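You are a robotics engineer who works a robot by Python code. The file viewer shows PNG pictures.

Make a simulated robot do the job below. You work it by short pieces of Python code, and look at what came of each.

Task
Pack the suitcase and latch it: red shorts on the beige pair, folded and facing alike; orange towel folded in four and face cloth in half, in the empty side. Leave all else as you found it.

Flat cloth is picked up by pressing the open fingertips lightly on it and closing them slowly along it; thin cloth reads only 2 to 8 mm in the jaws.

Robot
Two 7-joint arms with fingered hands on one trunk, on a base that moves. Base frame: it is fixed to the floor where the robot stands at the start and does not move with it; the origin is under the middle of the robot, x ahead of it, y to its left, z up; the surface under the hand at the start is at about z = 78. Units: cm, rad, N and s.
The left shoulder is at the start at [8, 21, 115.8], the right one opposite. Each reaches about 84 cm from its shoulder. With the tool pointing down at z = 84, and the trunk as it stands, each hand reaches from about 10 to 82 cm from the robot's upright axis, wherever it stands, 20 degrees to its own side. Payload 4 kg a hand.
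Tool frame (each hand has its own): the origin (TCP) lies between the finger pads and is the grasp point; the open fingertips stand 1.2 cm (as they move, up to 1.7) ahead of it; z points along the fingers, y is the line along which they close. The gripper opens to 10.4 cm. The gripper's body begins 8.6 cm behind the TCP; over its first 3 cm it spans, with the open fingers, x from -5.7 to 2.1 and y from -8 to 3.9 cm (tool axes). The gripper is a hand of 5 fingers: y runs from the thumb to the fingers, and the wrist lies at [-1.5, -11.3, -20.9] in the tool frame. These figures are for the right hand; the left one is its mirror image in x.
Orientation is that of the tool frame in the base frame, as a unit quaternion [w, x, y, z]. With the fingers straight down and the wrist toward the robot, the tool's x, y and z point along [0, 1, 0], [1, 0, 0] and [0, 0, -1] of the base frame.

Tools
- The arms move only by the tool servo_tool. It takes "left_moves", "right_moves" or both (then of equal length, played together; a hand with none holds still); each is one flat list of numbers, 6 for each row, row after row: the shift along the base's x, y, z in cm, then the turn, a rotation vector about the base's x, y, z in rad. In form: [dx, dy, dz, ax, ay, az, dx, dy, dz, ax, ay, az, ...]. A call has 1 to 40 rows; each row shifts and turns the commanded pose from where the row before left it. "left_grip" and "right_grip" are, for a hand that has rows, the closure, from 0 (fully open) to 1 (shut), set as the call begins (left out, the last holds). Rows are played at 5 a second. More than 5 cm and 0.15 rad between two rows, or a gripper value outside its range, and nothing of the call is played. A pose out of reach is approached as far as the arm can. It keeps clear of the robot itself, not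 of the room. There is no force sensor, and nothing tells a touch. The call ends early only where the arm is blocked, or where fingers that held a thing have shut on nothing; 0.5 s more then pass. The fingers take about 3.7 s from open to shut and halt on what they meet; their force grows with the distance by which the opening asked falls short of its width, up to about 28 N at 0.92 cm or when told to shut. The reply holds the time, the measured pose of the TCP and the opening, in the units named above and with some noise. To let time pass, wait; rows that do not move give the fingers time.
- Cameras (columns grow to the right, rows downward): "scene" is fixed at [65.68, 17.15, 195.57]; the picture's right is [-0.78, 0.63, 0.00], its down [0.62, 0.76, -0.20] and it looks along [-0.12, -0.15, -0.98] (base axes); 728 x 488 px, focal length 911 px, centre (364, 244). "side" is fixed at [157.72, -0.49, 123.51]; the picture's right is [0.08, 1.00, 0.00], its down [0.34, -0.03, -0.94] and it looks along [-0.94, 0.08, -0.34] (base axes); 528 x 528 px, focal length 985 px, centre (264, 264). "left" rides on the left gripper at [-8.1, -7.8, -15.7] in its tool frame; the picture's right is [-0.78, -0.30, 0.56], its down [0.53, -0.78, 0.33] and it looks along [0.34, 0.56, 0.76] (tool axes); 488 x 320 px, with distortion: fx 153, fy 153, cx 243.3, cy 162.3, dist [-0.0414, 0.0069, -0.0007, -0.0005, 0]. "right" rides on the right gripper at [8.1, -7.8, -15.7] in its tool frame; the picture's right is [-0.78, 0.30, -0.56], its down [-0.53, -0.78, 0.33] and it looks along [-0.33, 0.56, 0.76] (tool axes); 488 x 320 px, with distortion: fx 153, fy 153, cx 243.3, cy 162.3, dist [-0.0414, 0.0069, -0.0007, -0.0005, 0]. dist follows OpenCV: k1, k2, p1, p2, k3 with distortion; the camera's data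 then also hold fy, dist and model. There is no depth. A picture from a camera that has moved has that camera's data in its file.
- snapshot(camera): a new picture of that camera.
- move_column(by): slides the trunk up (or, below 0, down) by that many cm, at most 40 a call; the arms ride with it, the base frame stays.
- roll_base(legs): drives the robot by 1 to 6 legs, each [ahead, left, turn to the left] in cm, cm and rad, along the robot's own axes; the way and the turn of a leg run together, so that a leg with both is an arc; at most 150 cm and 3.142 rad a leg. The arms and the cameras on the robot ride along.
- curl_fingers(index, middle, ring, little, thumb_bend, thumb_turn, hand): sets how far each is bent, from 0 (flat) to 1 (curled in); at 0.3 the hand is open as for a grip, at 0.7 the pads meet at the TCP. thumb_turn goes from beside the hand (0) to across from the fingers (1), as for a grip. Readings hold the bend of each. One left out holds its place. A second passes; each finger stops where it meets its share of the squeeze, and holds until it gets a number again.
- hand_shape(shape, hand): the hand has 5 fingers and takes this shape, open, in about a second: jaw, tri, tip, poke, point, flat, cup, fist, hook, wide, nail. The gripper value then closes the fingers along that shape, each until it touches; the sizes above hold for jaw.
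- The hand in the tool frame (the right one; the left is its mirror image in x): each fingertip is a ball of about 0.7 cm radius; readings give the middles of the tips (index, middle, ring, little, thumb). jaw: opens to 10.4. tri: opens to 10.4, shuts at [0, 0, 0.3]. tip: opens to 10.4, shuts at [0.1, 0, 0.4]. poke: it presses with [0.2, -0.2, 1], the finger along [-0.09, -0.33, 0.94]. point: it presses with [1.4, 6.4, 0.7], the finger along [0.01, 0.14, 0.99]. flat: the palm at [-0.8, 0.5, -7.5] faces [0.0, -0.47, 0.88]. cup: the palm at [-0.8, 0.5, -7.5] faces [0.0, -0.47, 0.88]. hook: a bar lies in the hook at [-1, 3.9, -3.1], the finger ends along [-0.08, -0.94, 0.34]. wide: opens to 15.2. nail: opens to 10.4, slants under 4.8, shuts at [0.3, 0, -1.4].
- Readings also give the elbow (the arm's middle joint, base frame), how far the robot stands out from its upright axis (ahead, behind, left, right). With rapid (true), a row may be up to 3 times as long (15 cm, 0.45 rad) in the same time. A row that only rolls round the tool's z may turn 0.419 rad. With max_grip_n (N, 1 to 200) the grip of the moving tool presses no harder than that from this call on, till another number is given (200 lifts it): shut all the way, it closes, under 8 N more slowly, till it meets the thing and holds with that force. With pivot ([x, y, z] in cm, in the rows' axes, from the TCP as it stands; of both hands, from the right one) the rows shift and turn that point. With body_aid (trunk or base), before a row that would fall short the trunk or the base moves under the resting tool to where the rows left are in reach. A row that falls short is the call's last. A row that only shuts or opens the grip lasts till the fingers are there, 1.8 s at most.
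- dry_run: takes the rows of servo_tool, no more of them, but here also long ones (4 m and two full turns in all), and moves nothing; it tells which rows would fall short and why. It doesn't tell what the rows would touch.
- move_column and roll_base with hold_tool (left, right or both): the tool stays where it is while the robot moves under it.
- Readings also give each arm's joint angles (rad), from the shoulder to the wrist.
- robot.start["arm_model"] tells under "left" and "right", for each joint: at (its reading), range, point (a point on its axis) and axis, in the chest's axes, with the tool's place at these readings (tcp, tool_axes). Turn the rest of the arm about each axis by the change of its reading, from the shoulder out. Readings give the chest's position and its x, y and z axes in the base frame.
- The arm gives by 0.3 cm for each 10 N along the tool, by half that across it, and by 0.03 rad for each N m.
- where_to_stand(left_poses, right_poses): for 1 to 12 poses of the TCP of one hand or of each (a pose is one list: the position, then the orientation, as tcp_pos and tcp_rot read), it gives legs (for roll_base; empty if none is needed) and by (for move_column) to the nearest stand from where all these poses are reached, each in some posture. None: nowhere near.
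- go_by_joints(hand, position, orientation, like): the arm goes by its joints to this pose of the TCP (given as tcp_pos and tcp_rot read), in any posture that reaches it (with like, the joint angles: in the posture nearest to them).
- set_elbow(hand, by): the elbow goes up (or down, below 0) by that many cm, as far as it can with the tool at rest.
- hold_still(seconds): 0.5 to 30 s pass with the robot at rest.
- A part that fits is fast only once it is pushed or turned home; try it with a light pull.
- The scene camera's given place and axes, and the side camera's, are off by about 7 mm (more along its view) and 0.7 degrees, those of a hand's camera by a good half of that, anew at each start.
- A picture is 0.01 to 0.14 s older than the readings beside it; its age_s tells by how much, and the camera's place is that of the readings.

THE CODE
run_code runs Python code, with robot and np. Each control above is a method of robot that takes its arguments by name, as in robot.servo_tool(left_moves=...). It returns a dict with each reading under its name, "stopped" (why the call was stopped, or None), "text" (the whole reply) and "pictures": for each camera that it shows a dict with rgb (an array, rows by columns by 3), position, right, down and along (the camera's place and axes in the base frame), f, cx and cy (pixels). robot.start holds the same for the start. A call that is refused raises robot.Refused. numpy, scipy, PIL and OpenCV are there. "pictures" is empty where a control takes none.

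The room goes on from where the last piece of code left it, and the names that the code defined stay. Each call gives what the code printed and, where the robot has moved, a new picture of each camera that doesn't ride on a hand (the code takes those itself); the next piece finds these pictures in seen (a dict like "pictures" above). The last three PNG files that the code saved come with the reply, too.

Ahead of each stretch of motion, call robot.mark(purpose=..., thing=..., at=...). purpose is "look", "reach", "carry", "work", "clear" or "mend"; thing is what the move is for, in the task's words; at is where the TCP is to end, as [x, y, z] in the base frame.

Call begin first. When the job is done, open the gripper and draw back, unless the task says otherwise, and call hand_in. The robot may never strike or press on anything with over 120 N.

Request:
begin()

```text
The code runs in /workdir/runs/start0.
t: 0.0
left_tcp_pos: [53.36, 27.88, 93.94]
left_tcp_rot: [-0.001, 0.708, 0.706, -0.001]
left_finger_gap: 10.37
left_shape: jaw
left_bend: [0.3, 0.3, 0.3, 0.3, 0.3, 0.97]
left_fingertips: [[-0.6, 5.79, 0.32], [1.07, 5.95, 0.44], [2.88, 5.96, 0.04], [4.31, 5.66, -1.9], [-0.02, -5.85, 0.23]]
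left_joint angles: [0.246, 0.661, -0.002, 1.775, 0.152, -1.801, -0.164]
left_elbow: [24.3, 25.1, 90.9]
right_tcp_pos: [48.17, -17.3, 96.42]
right_tcp_rot: [0.0, 0.707, 0.707, 0.0]
right_finger_gap: 10.37
right_shape: jaw
right_bend: [0.3, 0.3, 0.3, 0.3, 0.3, 0.97]
right_fingertips: [[0.62, 5.77, 0.3], [-1.15, 5.92, 0.37], [-2.79, 5.88, 0.06], [-4.4, 5.78, -1.87], [0.01, -5.9, 0.18]]
right_joint angles: [0.806, 1.087, -1.148, 2.014, 0.712, -1.721, 0.817]
right_elbow: [24.8, -41.2, 101.1]
trunk travel left (down, up): [-53.3, 30.7]
robot x, y, heading: [0.04, -0.43, 0.002]
stands out: [61.0, 27.0, 34.0, 49.0]
chest position: [0.3, -0.02, 115.75]
chest axes: [[1.0, 0.0, -0.0026], [0.0, 1.0, 0.0001], [0.0026, -0.0001, 1.0]]
at 0 s; pictures: scene, side
```

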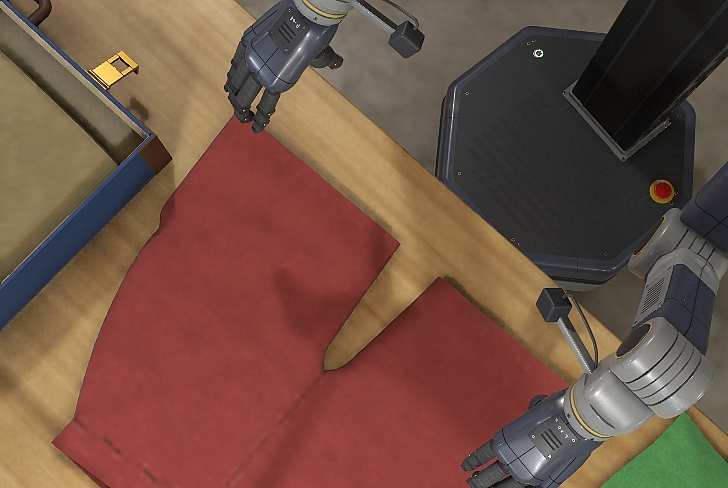

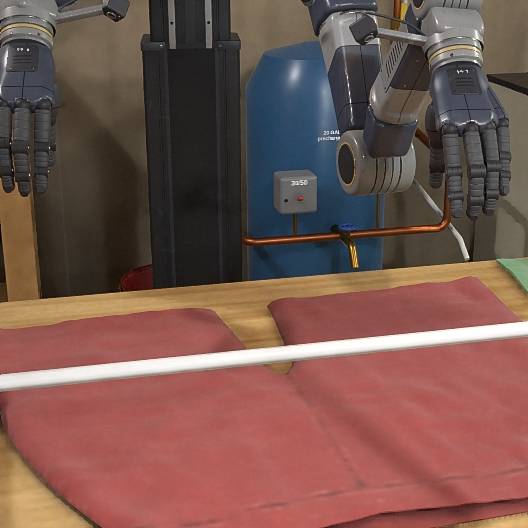

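```python
from PIL import Image
import cv2, json
print(robot.start.keys())
def save(p,name,scale=1):
    im=Image.fromarray(p['rgb'])
    if scale!=1: im=im.resize((int(im.width*scale),int(im.height*scale)),Image.LANCZOS)
    im.save(name)
P={}
for c in ['left','right','scene','side']:
    r=robot.snapshot(camera=c)
    P[c]=r['pictures'][c]
    print(c,{k:v for k,v in P[c].items() if k!='rgb'})
save(P['left'],'l.png',2);save(P['right'],'r.png',2);save(P['scene'],'s.png',2)
print(robot.start['arm_model'])
print(r['text'])
```

```text
dict_keys(['stopped', 'text', 't', 'left_tcp_pos', 'left_tcp_rot', 'left_finger_gap', 'left_shape', 'left_bend', 'left_fingertips', 'left_joint angles', 'left_elbow', 'right_tcp_pos', 'right_tcp_rot', 'right_finger_gap', 'right_shape', 'right_bend', 'right_fingertips', 'right_joint angles', 'right_elbow', 'trunk travel left (down, up)', 'robot x, y, heading', 'stands out', 'chest position', 'chest axes', 'pictures', 'arm_model'])
left {'position': array([ 45.52,  19.83, 109.68]), 'right': array([-0.2994, -0.7739, -0.5582]), 'down': array([-0.7751,  0.5384, -0.3307]), 'along': array([ 0.5563,  0.3337, -0.761 ]), 'f': 153.0, 'cx': 243.3, 'cy': 162.3, 'fy': 153.0, 'dist': array([-0.0414,  0.0069, -0.0007, -0.0005,  0.    ]), 'model': 'radial', 'age_s': 0.111}
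right {'position': array([ 40.3 ,  -9.15, 112.22]), 'right': array([ 0.2959, -0.7775,  0.5549]), 'down': array([-0.7773, -0.5337, -0.3332]), 'along': array([ 0.5552, -0.3328, -0.7622]), 'f': 153.0, 'cx': 243.3, 'cy': 162.3, 'fy': 153.0, 'dist': array([-0.0414,  0.0069, -0.0007, -0.0005,  0.    ]), 'model': 'radial', 'age_s': 0.12}
scene {'position': array([ 65.68,  17.15, 195.57]), 'right': array([-0.7782,  0.6281,  0.    ]), 'down': array([ 0.6155,  0.7626, -0.1989]), 'along': array([-0.1249, -0.1548, -0.98  ]), 'f': 910.6, 'cx': 364.0, 'cy': 244.0, 'age_s': 0.11}
side {'position': array([157.72,  -0.49, 123.51]), 'right': array([0.0842, 0.9964, 0.    ]), 'down': array([ 0.3386, -0.0286, -0.9405]), 'along': array([-0.9372,  0.0792, -0.3398]), 'f': 985.3, 'cx': 264.0, 'cy': 264.0, 'age_s': 0.099}
{'left': {'at': [0.24574, 0.66131, -0.00175, 1.775, 0.15254, -1.80101, -0.16336], 'range': [[-1.8675, 1.8675], [-1.15192, 2.16421], [-2.56563, 2.56563], [0.03491, 2.56563], [-2.86234, 2.86234], [-2.00713, 2.00713], [-3.00197, 3.00197]], 'point': [[7.68, 21.02, 7.03], [7.7, 21.02, 0.03], [13.07, 22.36, -7.06], [24.1, 25.11, -24.83], [28.64, 26.24, -16.22], [41.43, 29.43, -0.65], [45.67, 29.42, -6.22]], 'axis': [[-0.0026, 0.0001, 1.0], [0.2432, -0.97, 0.0008], [-0.5978, -0.1493, 0.7877], [0.2418, -0.9703, -0.0004], [-0.6272, -0.156, -0.7631], [0.1265, -0.9871, 0.0979], [-0.6052, 0.0014, 0.7961]], 'slides': [False, False, False, False, False, False, False], 'tcp': [52.87, 27.9, -21.53], 'tool_axes': [[0.0029, 1.0, 0.0005], [1.0, -0.0029, 0.0042], [0.0042, 0.0005, -1.0]]}, 'right': {'at': [0.80564, 1.08821, -1.1479, 2.01463, 0.71227, -1.72037, 0.81699], 'range': [[-1.8675, 1.8675], [-1.15192, 2.16421], [-2.56563, 2.56563], [0.03491, 2.56563], [-2.86234, 2.86234], [-2.00713, 2.00713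], [-3.00197, 3.00197]], 'point': [[7.68, -20.98, 7.03], [7.7, -20.98, 0.03], [13.23, -26.73, -4.13], [24.56, -41.14, -14.57], [27.08, -33.49, -8.97], [36.22, -18.79, 1.81], [40.46, -18.78, -3.76]], 'axis': [[0.0026, -0.0001, -1.0], [-0.7212, -0.6927, -0.0018], [0.6148, -0.6389, -0.4624], [-0.0049, -0.5894, 0.8078], [0.4483, 0.7208, 0.5287], [0.5805, -0.6845, 0.441], [0.6054, 0.0006, -0.7959]], 'slides': [False, False, False, False, False, False, False], 'tcp': [47.66, -17.27, -19.06], 'tool_axes': [[-0.0002, 1.0, 0.0005], [1.0, 0.0002, 0.0045], [0.0045, 0.0005, -1.0]]}}
taken
at 0 s; pictures: l.png, r.png, s.png
```

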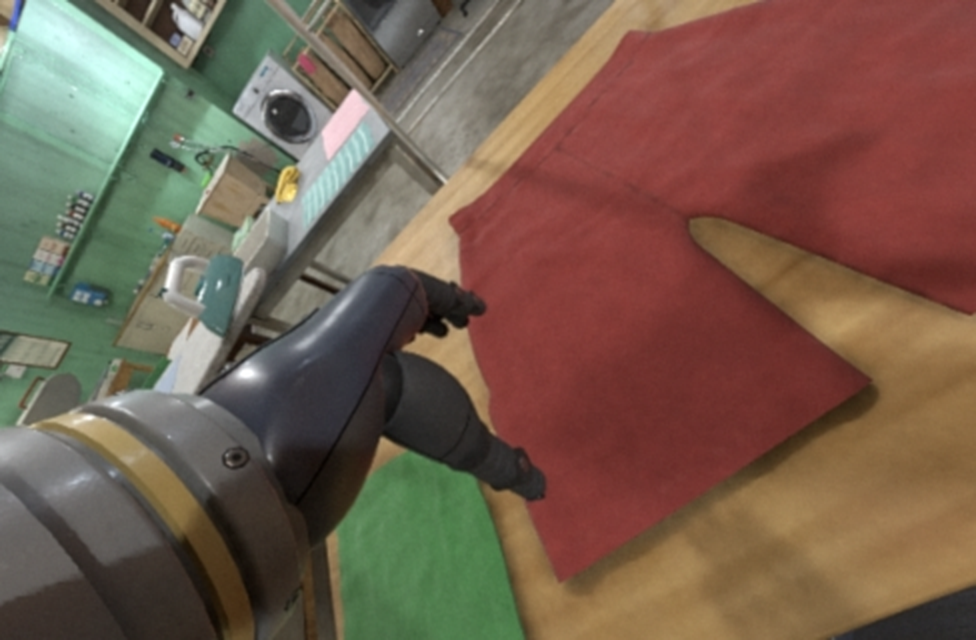

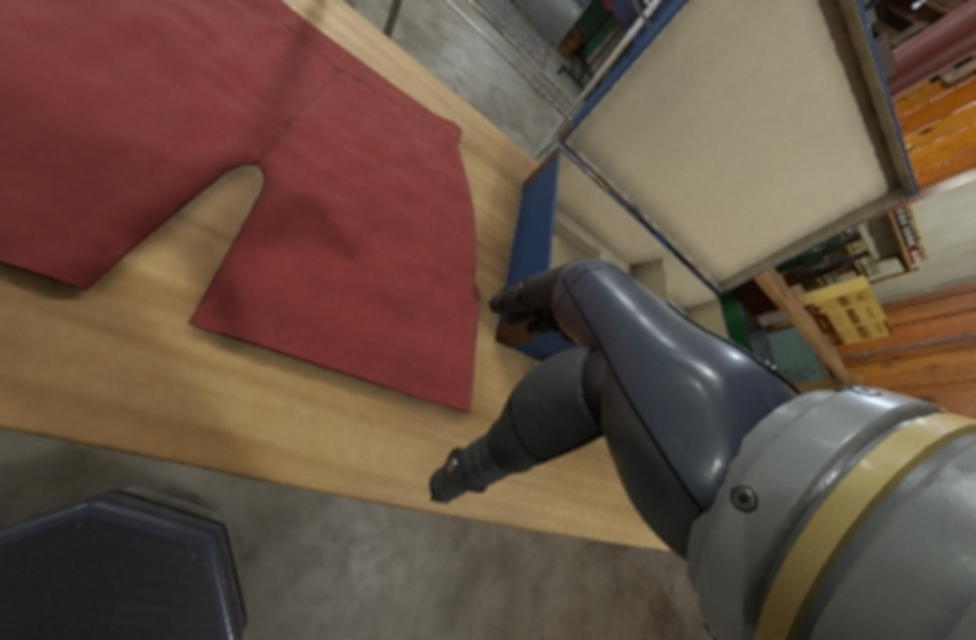

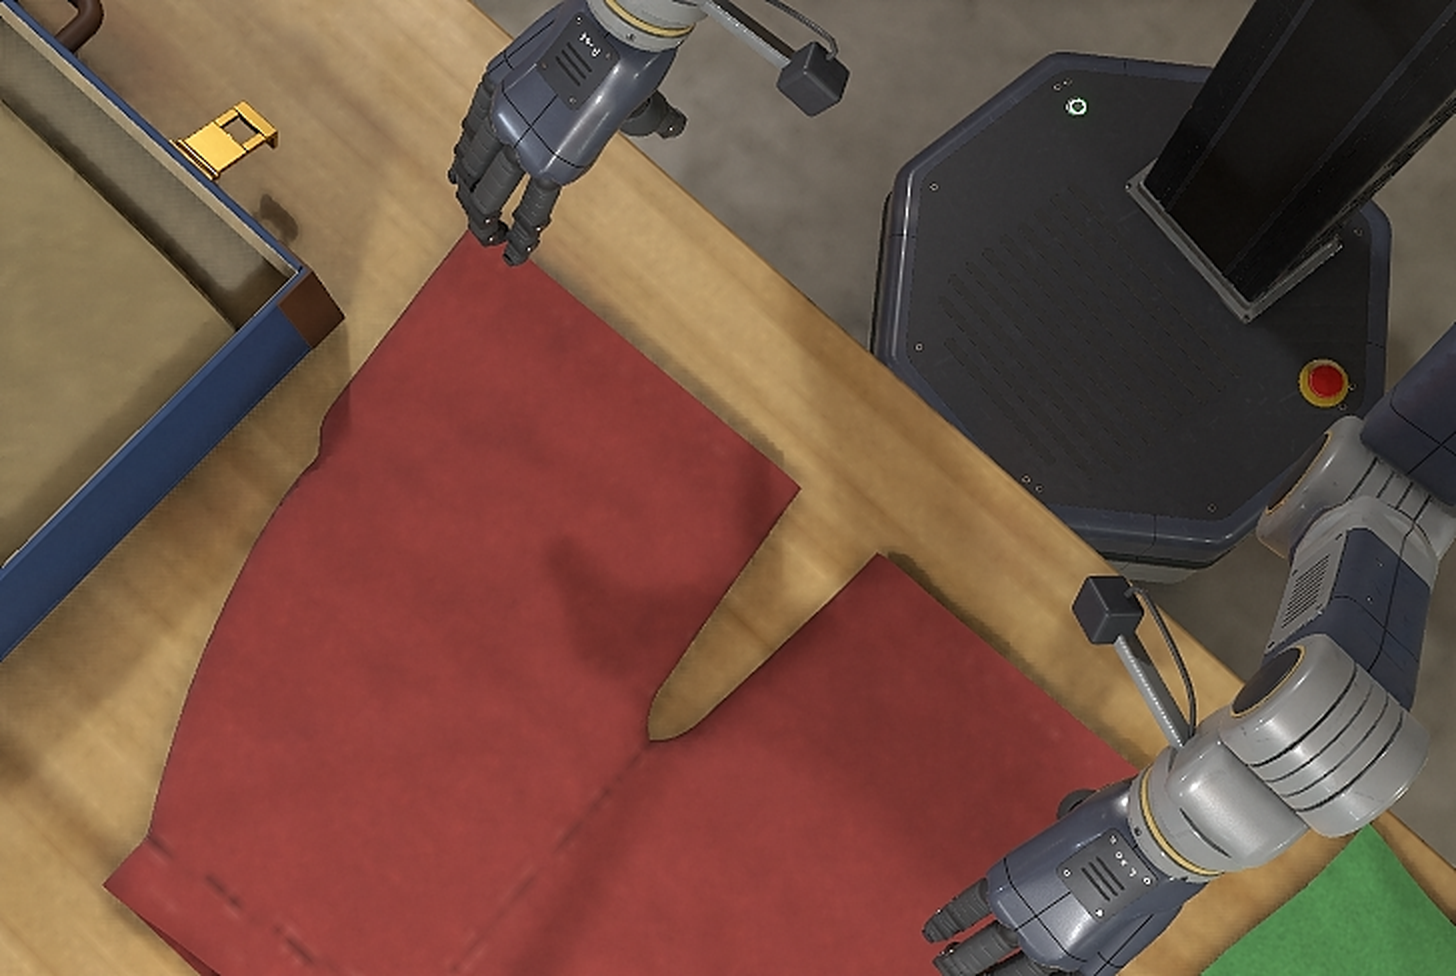

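```python
from scipy.spatial.transform import Rotation as Rot
def proj(p,X):
    X=np.asarray(X,float); d=X-p['position']
    z=d@p['along']; x=d@p['right']/z; y=d@p['down']/z
    if 'dist' in p:
        k1,k2,p1,p2,k3=p['dist']; r2=x*x+y*y
        f=1+k1*r2+k2*r2**2+k3*r2**3
        x,y=x*f+2*p1*x*y+p2*(r2+2*x*x), y*f+p1*(r2+2*y*y)+2*p2*x*y
    u=p['cx']+p['f']*x; v=p['cy']+p.get('fy',p['f'])*y
    return np.stack([u,v],-1),z
def ray(p,u,v):
    x=(u-p['cx'])/p['f']; y=(v-p['cy'])/p.get('fy',p['f'])
    if 'dist' in p:
        K=np.array([[p['f'],0,p['cx']],[0,p['fy'],p['cy']],[0,0,1]])
        x,y=cv2.undistortPointsIter(np.array([[[u,v]]],float),K,np.array(p['dist']),None,None,(3,100,1e-9))[0,0]
    d=p['along']+x*p['right']+y*p['down']
    return d/np.linalg.norm(d)
def bp(p,u,v,z=78):
    d=ray(p,u,v); t=(z-p['position'][2])/d[2]
    return np.round(p['position']+t*d,2)
def tri(obs):
    A=np.zeros((3,3));b=np.zeros(3)
    for p,u,v in obs:
        d=ray(p,u,v);M=np.eye(3)-np.outer(d,d);A+=M;b+=M@p['position']
    X=np.linalg.solve(A,b)
    return np.round(X,2),[np.round(proj(p,X)[0]-[u,v],1) for p,u,v in obs]
def top(p,xr=(20,120),yr=(-100,100),z=78,s=6,grid=10):
    # up = +x, left = +y
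    xs=xr[1]-np.arange(int((xr[1]-xr[0])*s))/s; ys=yr[1]-np.arange(int((yr[1]-yr[0])*s))/s
    X,Y=np.meshgrid(xs,ys,indexing='ij')
    uv,d=proj(p,np.stack([X,Y,np.full_like(X,z)],-1))
    uv[d<1]=-10
    im=cv2.remap(p['rgb'],uv[...,0].astype(np.float32),uv[...,1].astype(np.float32),cv2.INTER_CUBIC)
    im=np.ascontiguousarray(im)
    if grid:
        ov=im.copy()
        for x in range(int(np.ceil(xr[0]/grid)*grid),int(xr[1])+1,grid):
            r=int(round((xr[1]-x)*s)); cv2.line(ov,(0,r),(im.shape[1],r),(255,255,255),1)
        for y in range(int(np.ceil(yr[0]/grid)*grid),int(yr[1])+1,grid):
            c=int(round((yr[1]-y)*s)); cv2.line(ov,(c,0),(c,im.shape[0]),(255,255,255),1)
        im=cv2.addWeighted(ov,0.3,im,0.7,0)
        for x in range(int(np.ceil(xr[0]/grid)*grid),int(xr[1])+1,grid):
            r=int(round((xr[1]-x)*s)); cv2.putText(im,str(x),(2,r-2),0,0.4,(255,255,0),1)
        for y in range(int(np.ceil(yr[0]/grid)*grid),int(yr[1])+1,grid):
            c=int(round((yr[1]-y)*s)); cv2.putText(im,str(y),(c+2,12),0,0.4,(0,255,255),1)
    return im
def sv(a,n): Image.fromarray(a).save(n)
P0=dict(P)
sv(top(P['scene'],(20,110),(-60,70),s=9),'a.png')
sv(top(P['left'],(10,120),(-50,130),s=7),'b.png')
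sv(top(P['right'],(10,120),(-130,50),s=7),'c.png')
```

```text
at 0 s; pictures: a.png, b.png, c.png
```

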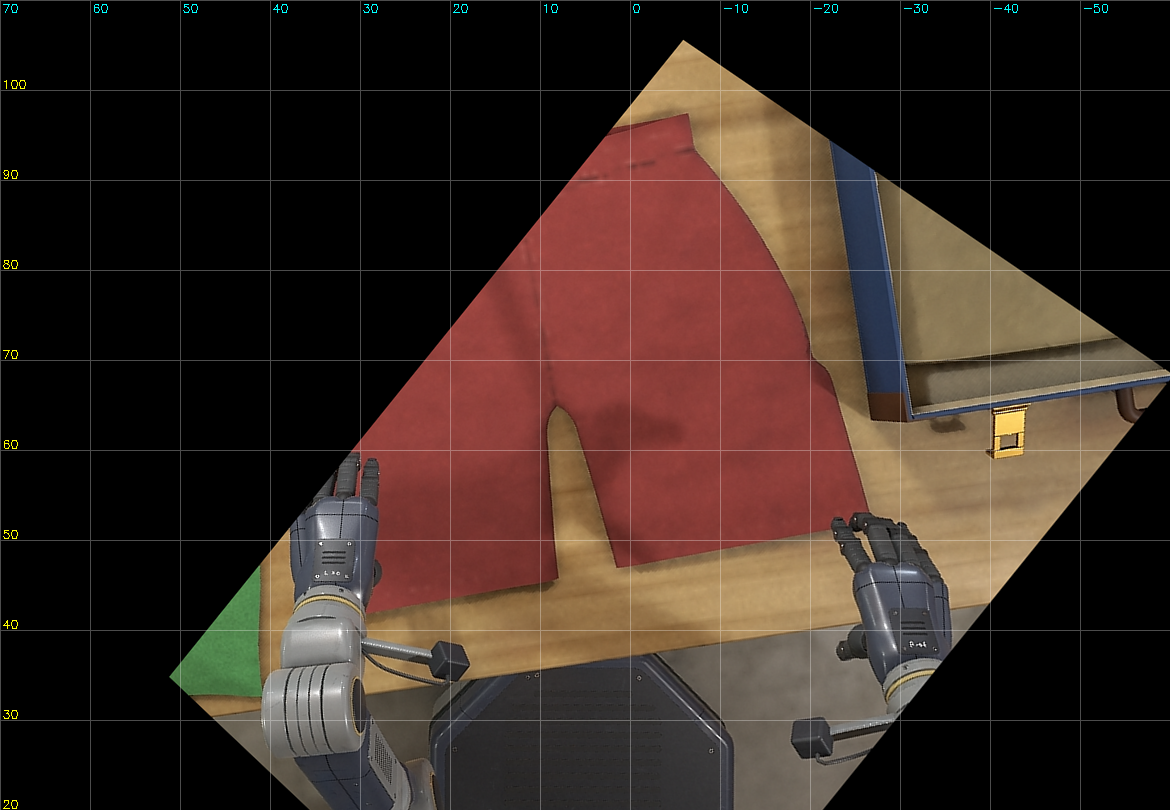

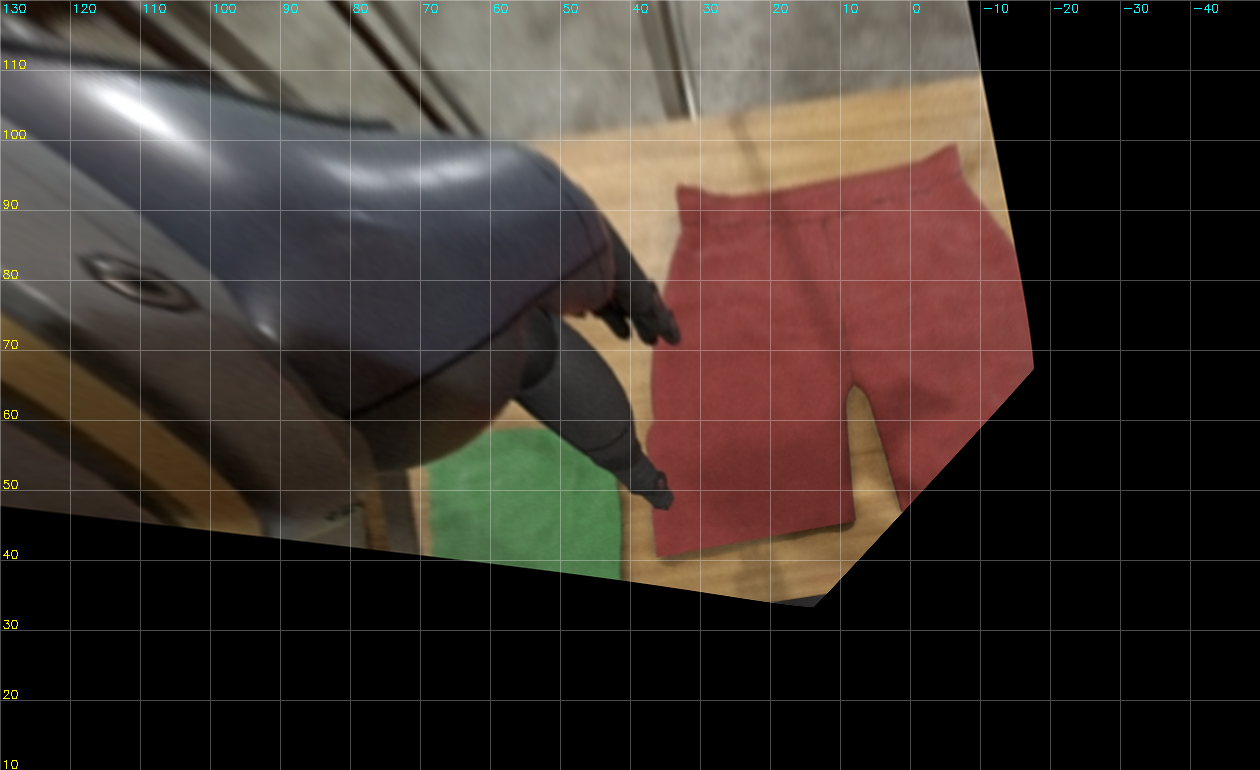

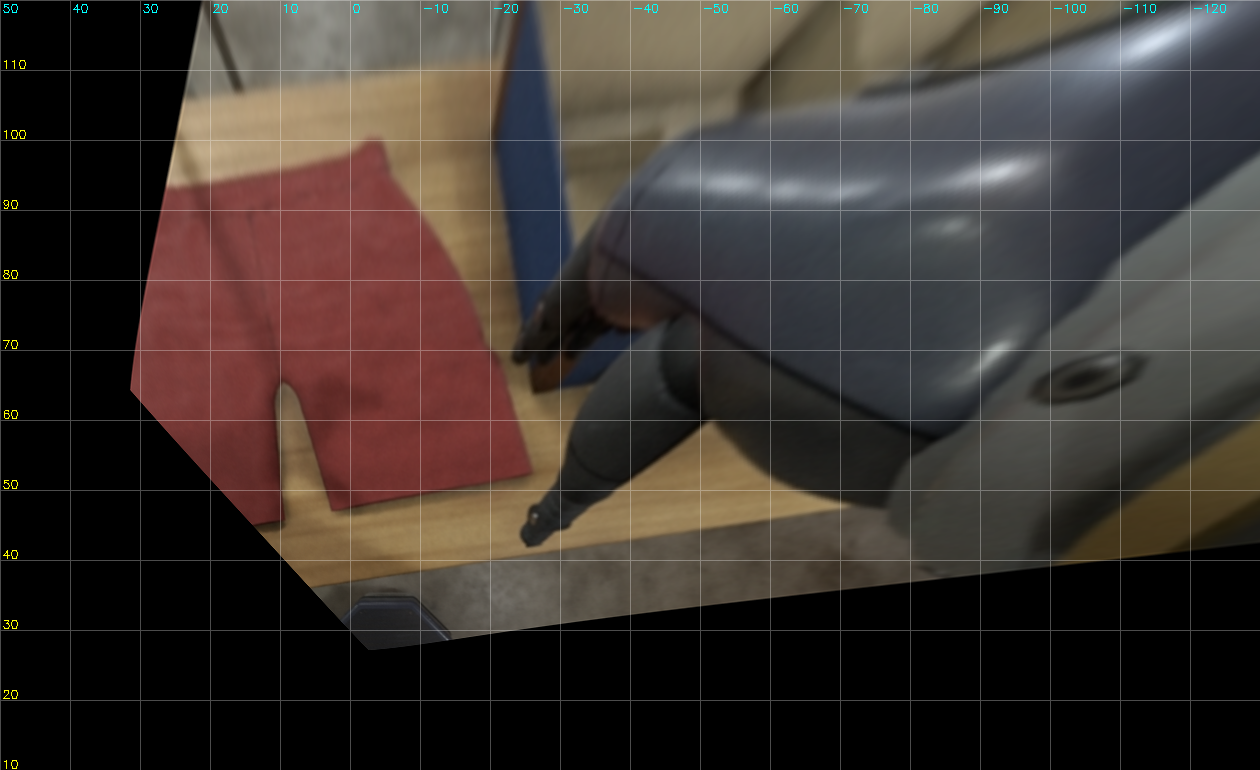

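```python
from scipy.spatial.transform import Slerp
R0=Rot.from_matrix(np.array([[0,1,0],[1,0,0],[0,0,-1.]]))
def ori(yaw=0,pitch=0,roll=0):
    # degrees; pitch>0 : fingers lean forward (along hand heading); roll about heading
    return Rot.from_euler('z',yaw,degrees=True)*Rot.from_euler('x',roll,degrees=True)*Rot.from_euler('y',-pitch,degrees=True)*R0
def q2r(q): return Rot.from_quat([q[1],q[2],q[3],q[0]])
def r2q(r):
    q=r.as_quat(); return [float(q[3]),float(q[0]),float(q[1]),float(q[2])]
S={'last':robot.start}
CMD={}
def sync(r=None,hands=('left','right')):
    r=r or S['last']
    for h in hands: CMD[h]=(np.array(r[h+'_tcp_pos'],float),q2r(r[h+'_tcp_rot']))
sync()
def rep(r):
    S['last']=r
    print('t',r['t'],'stopped',r['stopped'],'base',r['robot x, y, heading'],'chest z',r['chest position'][2])
    for h in ('left','right'):
        e=np.array(r[h+'_tcp_pos'])-CMD[h][0]
        er=(q2r(r[h+'_tcp_rot'])*CMD[h][1].inv()).as_rotvec()
        print(' ',h,r[h+'_tcp_pos'],'err',np.round(e,2),np.round(er,3),'gap',r[h+'_finger_gap'],'elb',r[h+'_elbow'],'q',np.round(r[h+'_joint angles'],2))
def plan(ways,step=4.0,astep=0.12,start=None):
    # ways: {hand:[(pos,rot or None),...]} equal lengths; returns pose lists
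    cur={h:(start or CMD)[h] for h in ways}; out={h:[] for h in ways}
    K=len(next(iter(ways.values())))
    for k in range(K):
        st=step[k] if hasattr(step,'__len__') else step
        n=1;tg={}
        for h in ways:
            p,r=ways[h][k]; p=cur[h][0] if p is None else np.array(p,float); r=cur[h][1] if r is None else r
            tg[h]=(p,r)
            n=max(n,int(np.ceil(np.linalg.norm(p-cur[h][0])/st-1e-6)),int(np.ceil((r*cur[h][1].inv()).magnitude()/astep-1e-6)))
        for h in ways:
            rv=(tg[h][1]*cur[h][1].inv()).as_rotvec()
            for i in range(1,n+1):
                out[h].append((cur[h][0]+(tg[h][0]-cur[h][0])*i/n,Rot.from_rotvec(rv*i/n)*cur[h][1]))
            cur[h]=tg[h]
    return out
def torows(poses,start):
    rows=[];c=start
    for p,r in poses:
        rows+= [float(v) for v in p-c[0]]+[float(v) for v in (r*c[1].inv()).as_rotvec()]; c=(p,r)
    return rows
def dry(pl):
    n=len(next(iter(pl.values())))
    k=max(1,int(np.ceil(n/40)))
    idx=sorted(set(list(range(n-1,-1,-k))))
    r=robot.dry_run(**{h+'_moves':torows([pl[h][i] for i in idx],CMD[h]) for h in pl})
    print('DRY',n,'rows:',r['text']); return r
def play(pl,lg=None,rg=None,quiet=False,**kw):
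    n=len(next(iter(pl.values())))
    for a in range(0,n,40):
        args={h+'_moves':torows(pl[h][a:a+40],CMD[h]) for h in pl}
        if a==0:
            if lg is not None: args['left_grip']=lg
            if rg is not None: args['right_grip']=rg
        r=robot.servo_tool(**args,**kw)
        for h in pl: CMD[h]=pl[h][a:a+40][-1]
        S['last']=r
        if r['stopped']: 
            print(r['text']); break
    if not quiet: rep(r)
    return r
def go(left=None,right=None,step=4.0,astep=0.12,lg=None,rg=None,test=False,**kw):
    ways={}
    if left is not None: ways['left']=left
    if right is not None: ways['right']=right
    pl=plan(ways,step,astep)
    if test: return dry(pl)
    return play(pl,lg,rg,**kw)
def snap(*cams):
    o=[robot.snapshot(camera=c)['pictures'][c] for c in cams]
    return o[0] if len(o)==1 else o
L=[((52,50,108),ori(30))]; Rr=[((58,-48,110),ori(-15))]
d=go(L,Rr,test=True)
```

```text
DRY 9 rows: every row is in reach
left fingertips at the last pose, as now bent (base frame): [[57.2, 52.4, 107.8], [56.5, 53.9, 107.7], [55.7, 55.5, 108.1], [54.7, 56.6, 110.0], [46.8, 47.1, 107.8]]
right fingertips at the last pose, as now bent (base frame): [[63.6, -48.9, 109.8], [63.3, -50.6, 109.7], [62.8, -52.2, 110.1], [62.3, -53.6, 112.0], [52.2, -46.4, 109.9]]
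at 0 s; pictures: scene, side
```

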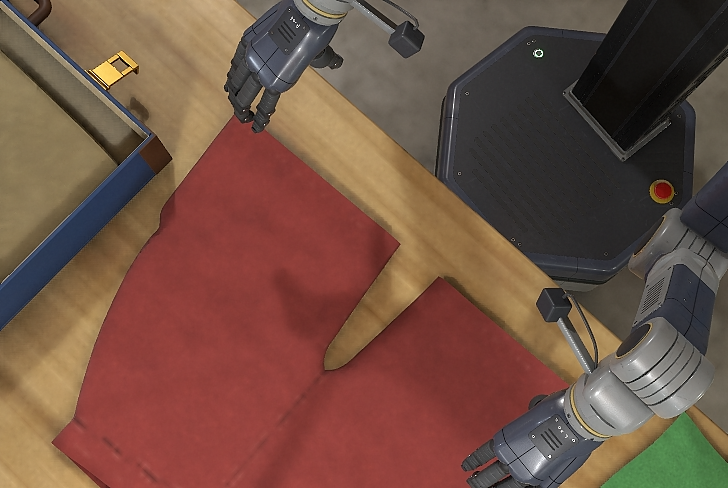

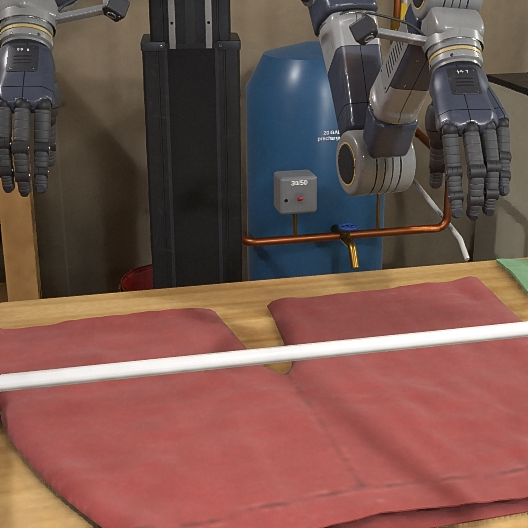

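```python
robot.mark(purpose='look',thing='beige shorts in the suitcase and the orange towel',at=[58,-48,110])
r=go(L,Rr)
P1=dict(zip(['left','right','scene','side'],snap('left','right','scene','side')))
save(P1['left'],'l.png',2.5);save(P1['right'],'r.png',2.5)
sv(top(P1['right'],(40,125),(-110,0),z=80,s=10),'c.png')
```

```text
t 3.0 stopped None base [0.04, -0.43, 0.002] chest z 115.77
  left [52.02, 50.01, 107.97] err [ 0.02  0.01 -0.03] [0.002 0.003 0.002] gap 10.37 elb [30.9, 35.5, 102.7] q [ 0.57  1.18  0.1   1.4  -0.03 -1.94 -0.13]
  right [57.87, -47.99, 110.02] err [-0.13  0.01  0.02] [0.003 0.002 0.001] gap 10.37 elb [22.8, -46.9, 112.2] q [ 1.    1.5  -0.79  1.14  0.98 -1.58  0.16]
at 3 s; pictures: scene, side, l.png, r.png, c.png
```

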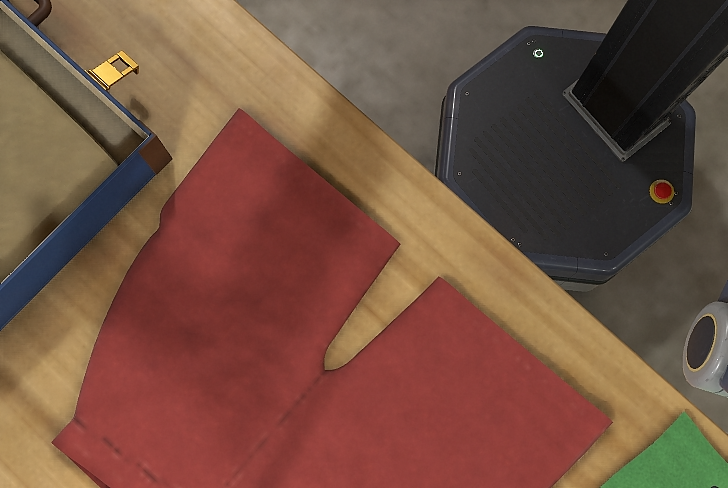

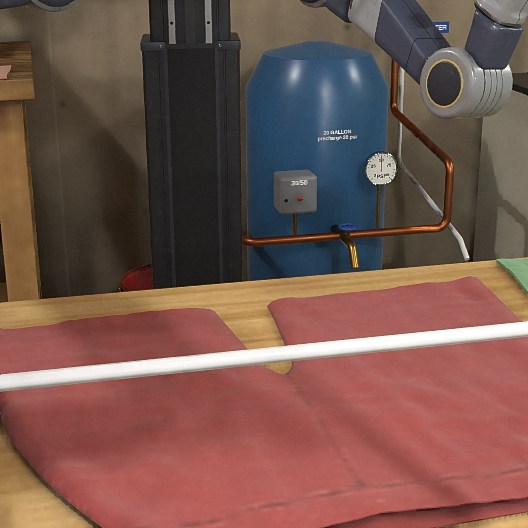

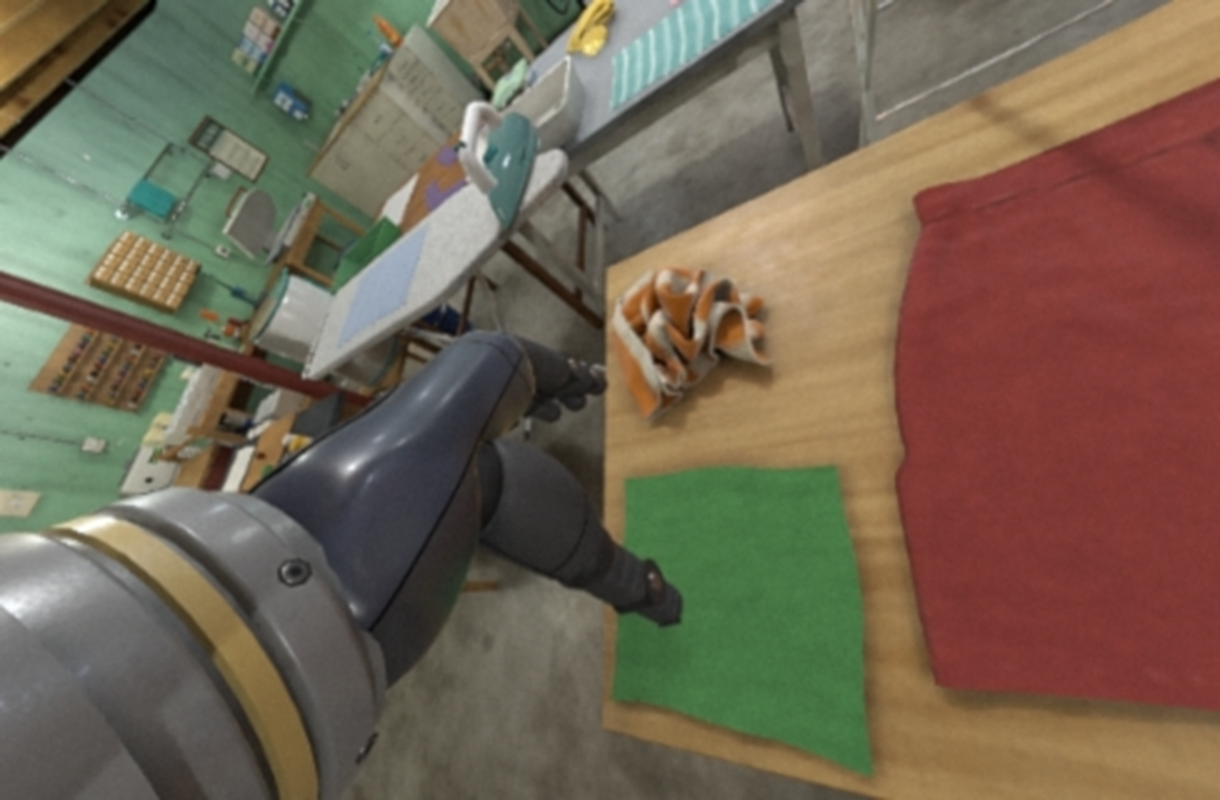

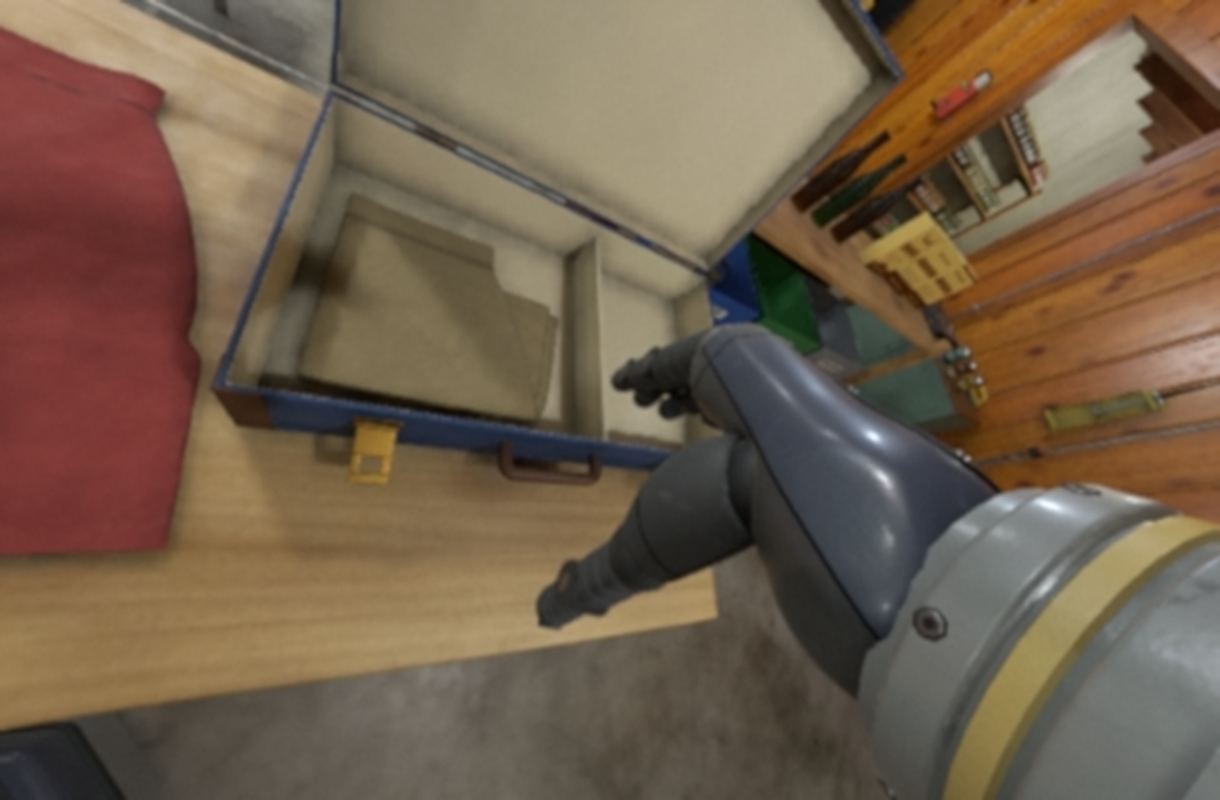

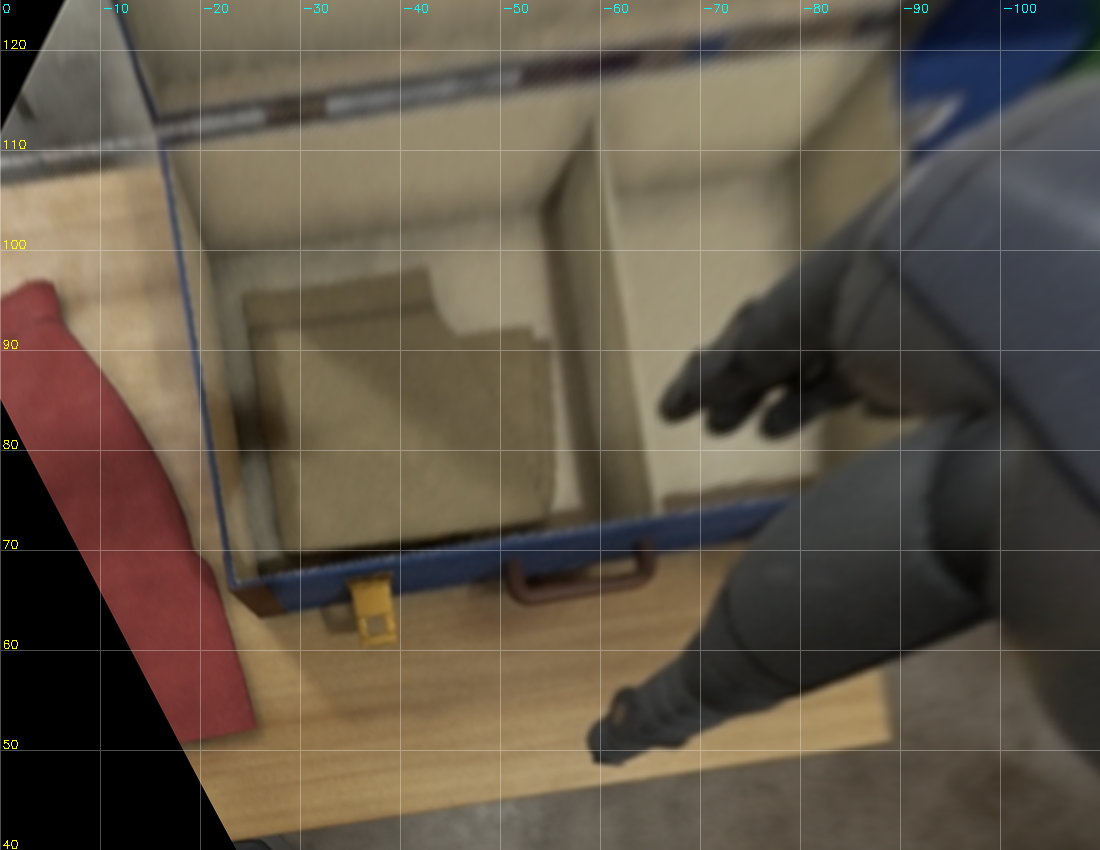

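```python
def avg(cam,n=8):
    ps=[snap(cam) for _ in range(n)]
    p=dict(ps[0]); p['rgb']=np.clip(np.mean([q['rgb'].astype(float) for q in ps],0)+0.5,0,255).astype(np.uint8)
    for k in ['position','right','down','along']: p[k]=np.mean([q[k] for q in ps],0)
    p['f32']=np.mean([q['rgb'].astype(np.float32) for q in ps],0)
    return p
def enh(im,lo=1,hi=99,sh=0,sig=4):
    f=im.astype(np.float32)
    if sh: f=f+sh*(f-cv2.GaussianBlur(f,(0,0),sig))
    a,b=np.percentile(f,[lo,hi]); return np.clip((f-a)/(b-a)*255,0,255).astype(np.uint8)
A1={c:avg(c,12) for c in ['left','right','scene']}
sv(enh(top(A1['right'],(62,106),(-64,-18),z=81,s=22,grid=0),sh=1.5,sig=10),'a.png')
sv(top(A1['left'],(25,105),(-10,85),z=78,s=11),'b.png')
c=A1['scene']['rgb'][0:330,0:200]
sv(enh(cv2.resize(c,None,fx=3.5,fy=3.5,interpolation=cv2.INTER_CUBIC),sh=1,sig=6),'c.png')
```

```text
at 3 s; pictures: a.png, b.png, c.png
```

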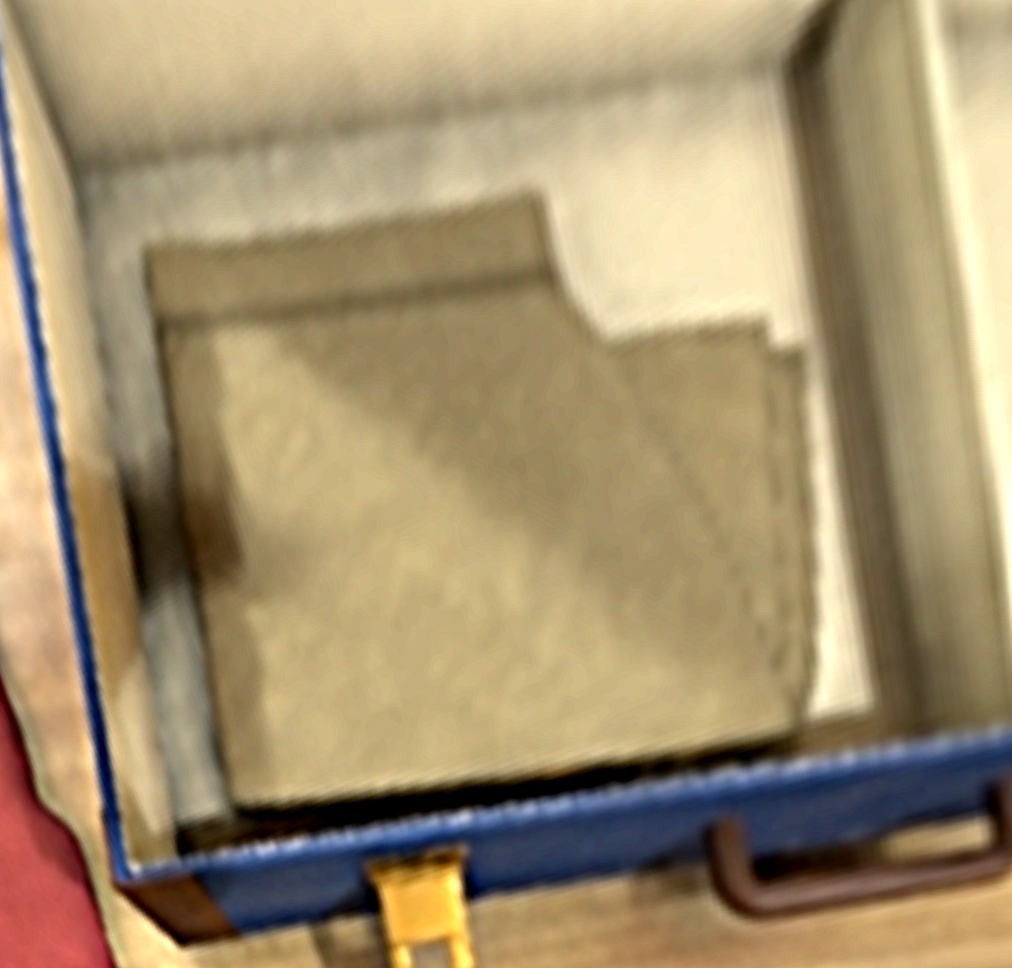

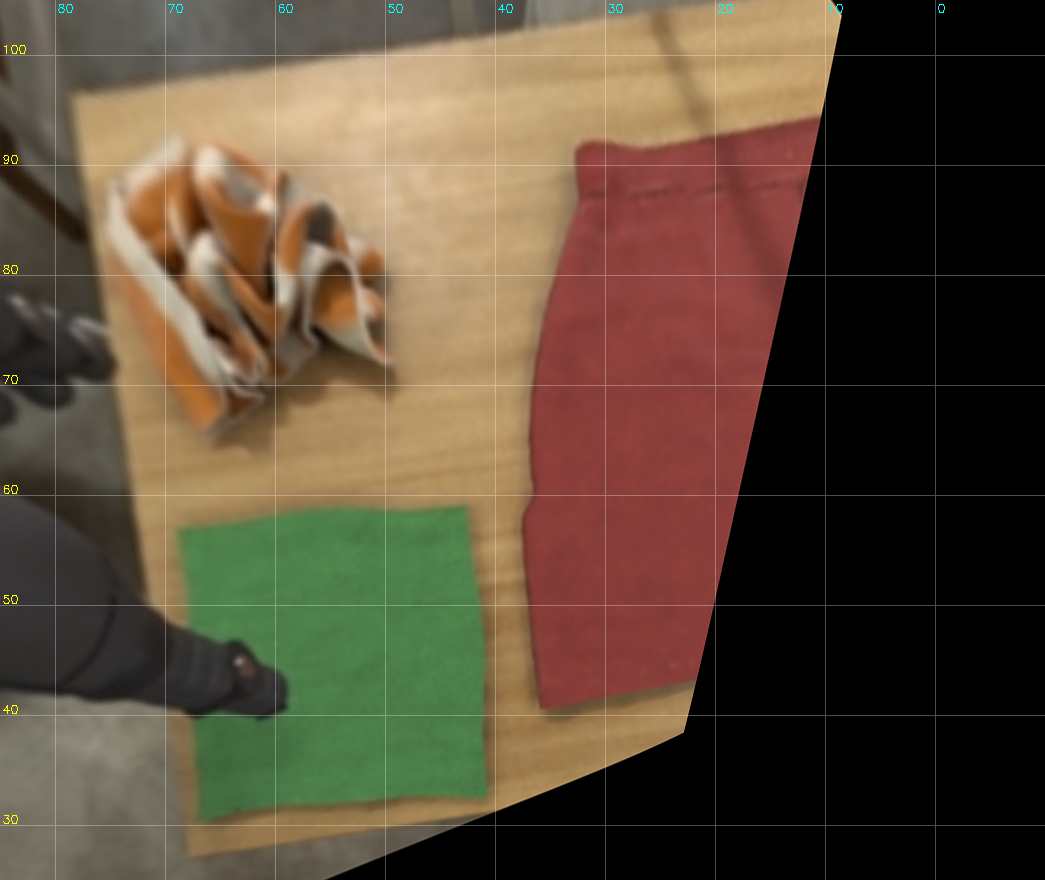

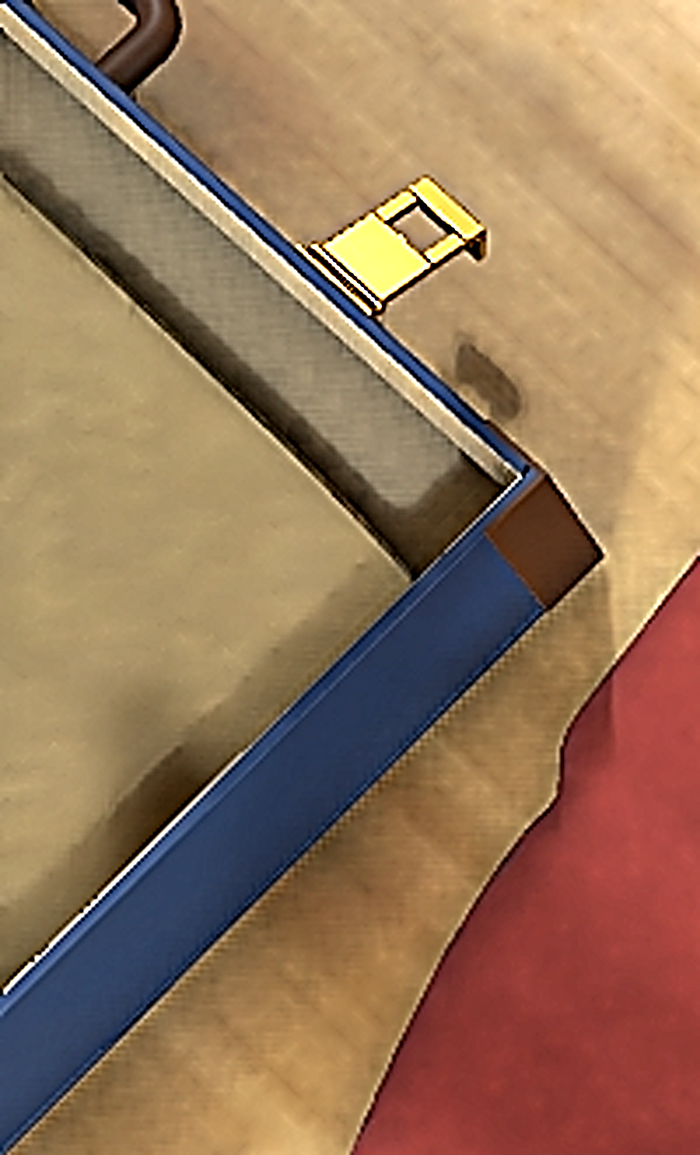

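```python
def tips(r,h):
    return np.array(r[h+'_tcp_pos'])+q2r(r[h+'_tcp_rot']).apply(np.array(r[h+'_fingertips']))
def crop(p,u,v,w=40,s=8,marks=(),h=None,gain=1.0,tick=10):
    h=h or w
    u0,v0=int(round(u-w)),int(round(v-h))
    M=np.array([[s,0,-u0*s],[0,s,-v0*s]],float)   # out=(u-u0)*s
    im=cv2.warpAffine(p['rgb'],M,(int(2*w*s),int(2*h*s)),flags=cv2.INTER_CUBIC)
    if gain!=1: im=(255*(im/255.)**(1/gain)).astype(np.uint8)
    for a in range(int(np.ceil(u0/tick)*tick),u0+2*w,tick):
        cv2.line(im,(int((a-u0)*s),0),(int((a-u0)*s),8),(255,255,0),1); cv2.putText(im,str(a),(int((a-u0)*s)+2,18),0,0.38,(255,255,0),1)
    for a in range(int(np.ceil(v0/tick)*tick),v0+2*h,tick):
        cv2.line(im,(0,int((a-v0)*s)),(8,int((a-v0)*s)),(0,255,255),1); cv2.putText(im,str(a),(10,int((a-v0)*s)+4),0,0.38,(0,255,255),1)
    for m in marks:
        rad=int(m[2]*s) if len(m)>2 else 3
        cv2.circle(im,(int((m[0]-u0)*s),int((m[1]-v0)*s)),rad,(0,255,0),1)
    return im
def tipmarks(p,r,h):
    uv,d=proj(p,tips(r,h)); return [(a[0],a[1],0.7*p['f']/z) for a,z in zip(uv,d)]
st=robot.start
ims=[]
for cam,h in [('scene','right'),('scene','left'),('side','right'),('side','left'),('left','left'),('right','right')]:
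    m=tipmarks(P0[cam],st,h); c=np.mean([m[0][:2],m[4][:2]],0) if cam in('scene','left','right') else np.mean([k[:2] for k in m],0)
    print(cam,h,np.round(m,1).tolist())
    ims.append(crop(P0[cam],c[0],c[1],w=64,s=4,marks=m,gain=1.6))
sv(np.vstack([np.hstack(ims[:3]),np.hstack(ims[3:])]),'a.png')
```

```text
scene right [[258.1, 128.2, 6.1], [247.7, 117.7, 6.1], [239.0, 106.0, 6.1], [228.7, 89.0, 6.2], [334.6, 63.6, 6.0]]
scene left [[469.0, 464.1, 6.4], [477.6, 477.3, 6.4], [488.8, 491.1, 6.5], [502.2, 501.4, 6.6], [553.3, 400.5, 6.3]]
side right [[31.3, 180.6, 6.6], [14.3, 181.9, 6.6], [-1.6, 179.3, 6.6], [-18.6, 161.7, 6.6], [39.5, 154.0, 5.9]]
side left [[446.1, 207.1, 6.6], [461.8, 208.3, 6.6], [478.8, 204.3, 6.6], [492.6, 185.6, 6.6], [425.7, 177.8, 6.0]]
left left [[237.4, 153.8, 4.8], [229.1, 159.4, 4.6], [218.7, 164.9, 4.6], [202.9, 167.5, 4.8], [263.0, 238.8, 6.7]]
right right [[249.8, 154.0, 4.8], [258.8, 159.9, 4.6], [268.0, 165.1, 4.6], [284.6, 167.3, 4.8], [224.8, 239.3, 6.7]]
at 3 s; pictures: a.png
```

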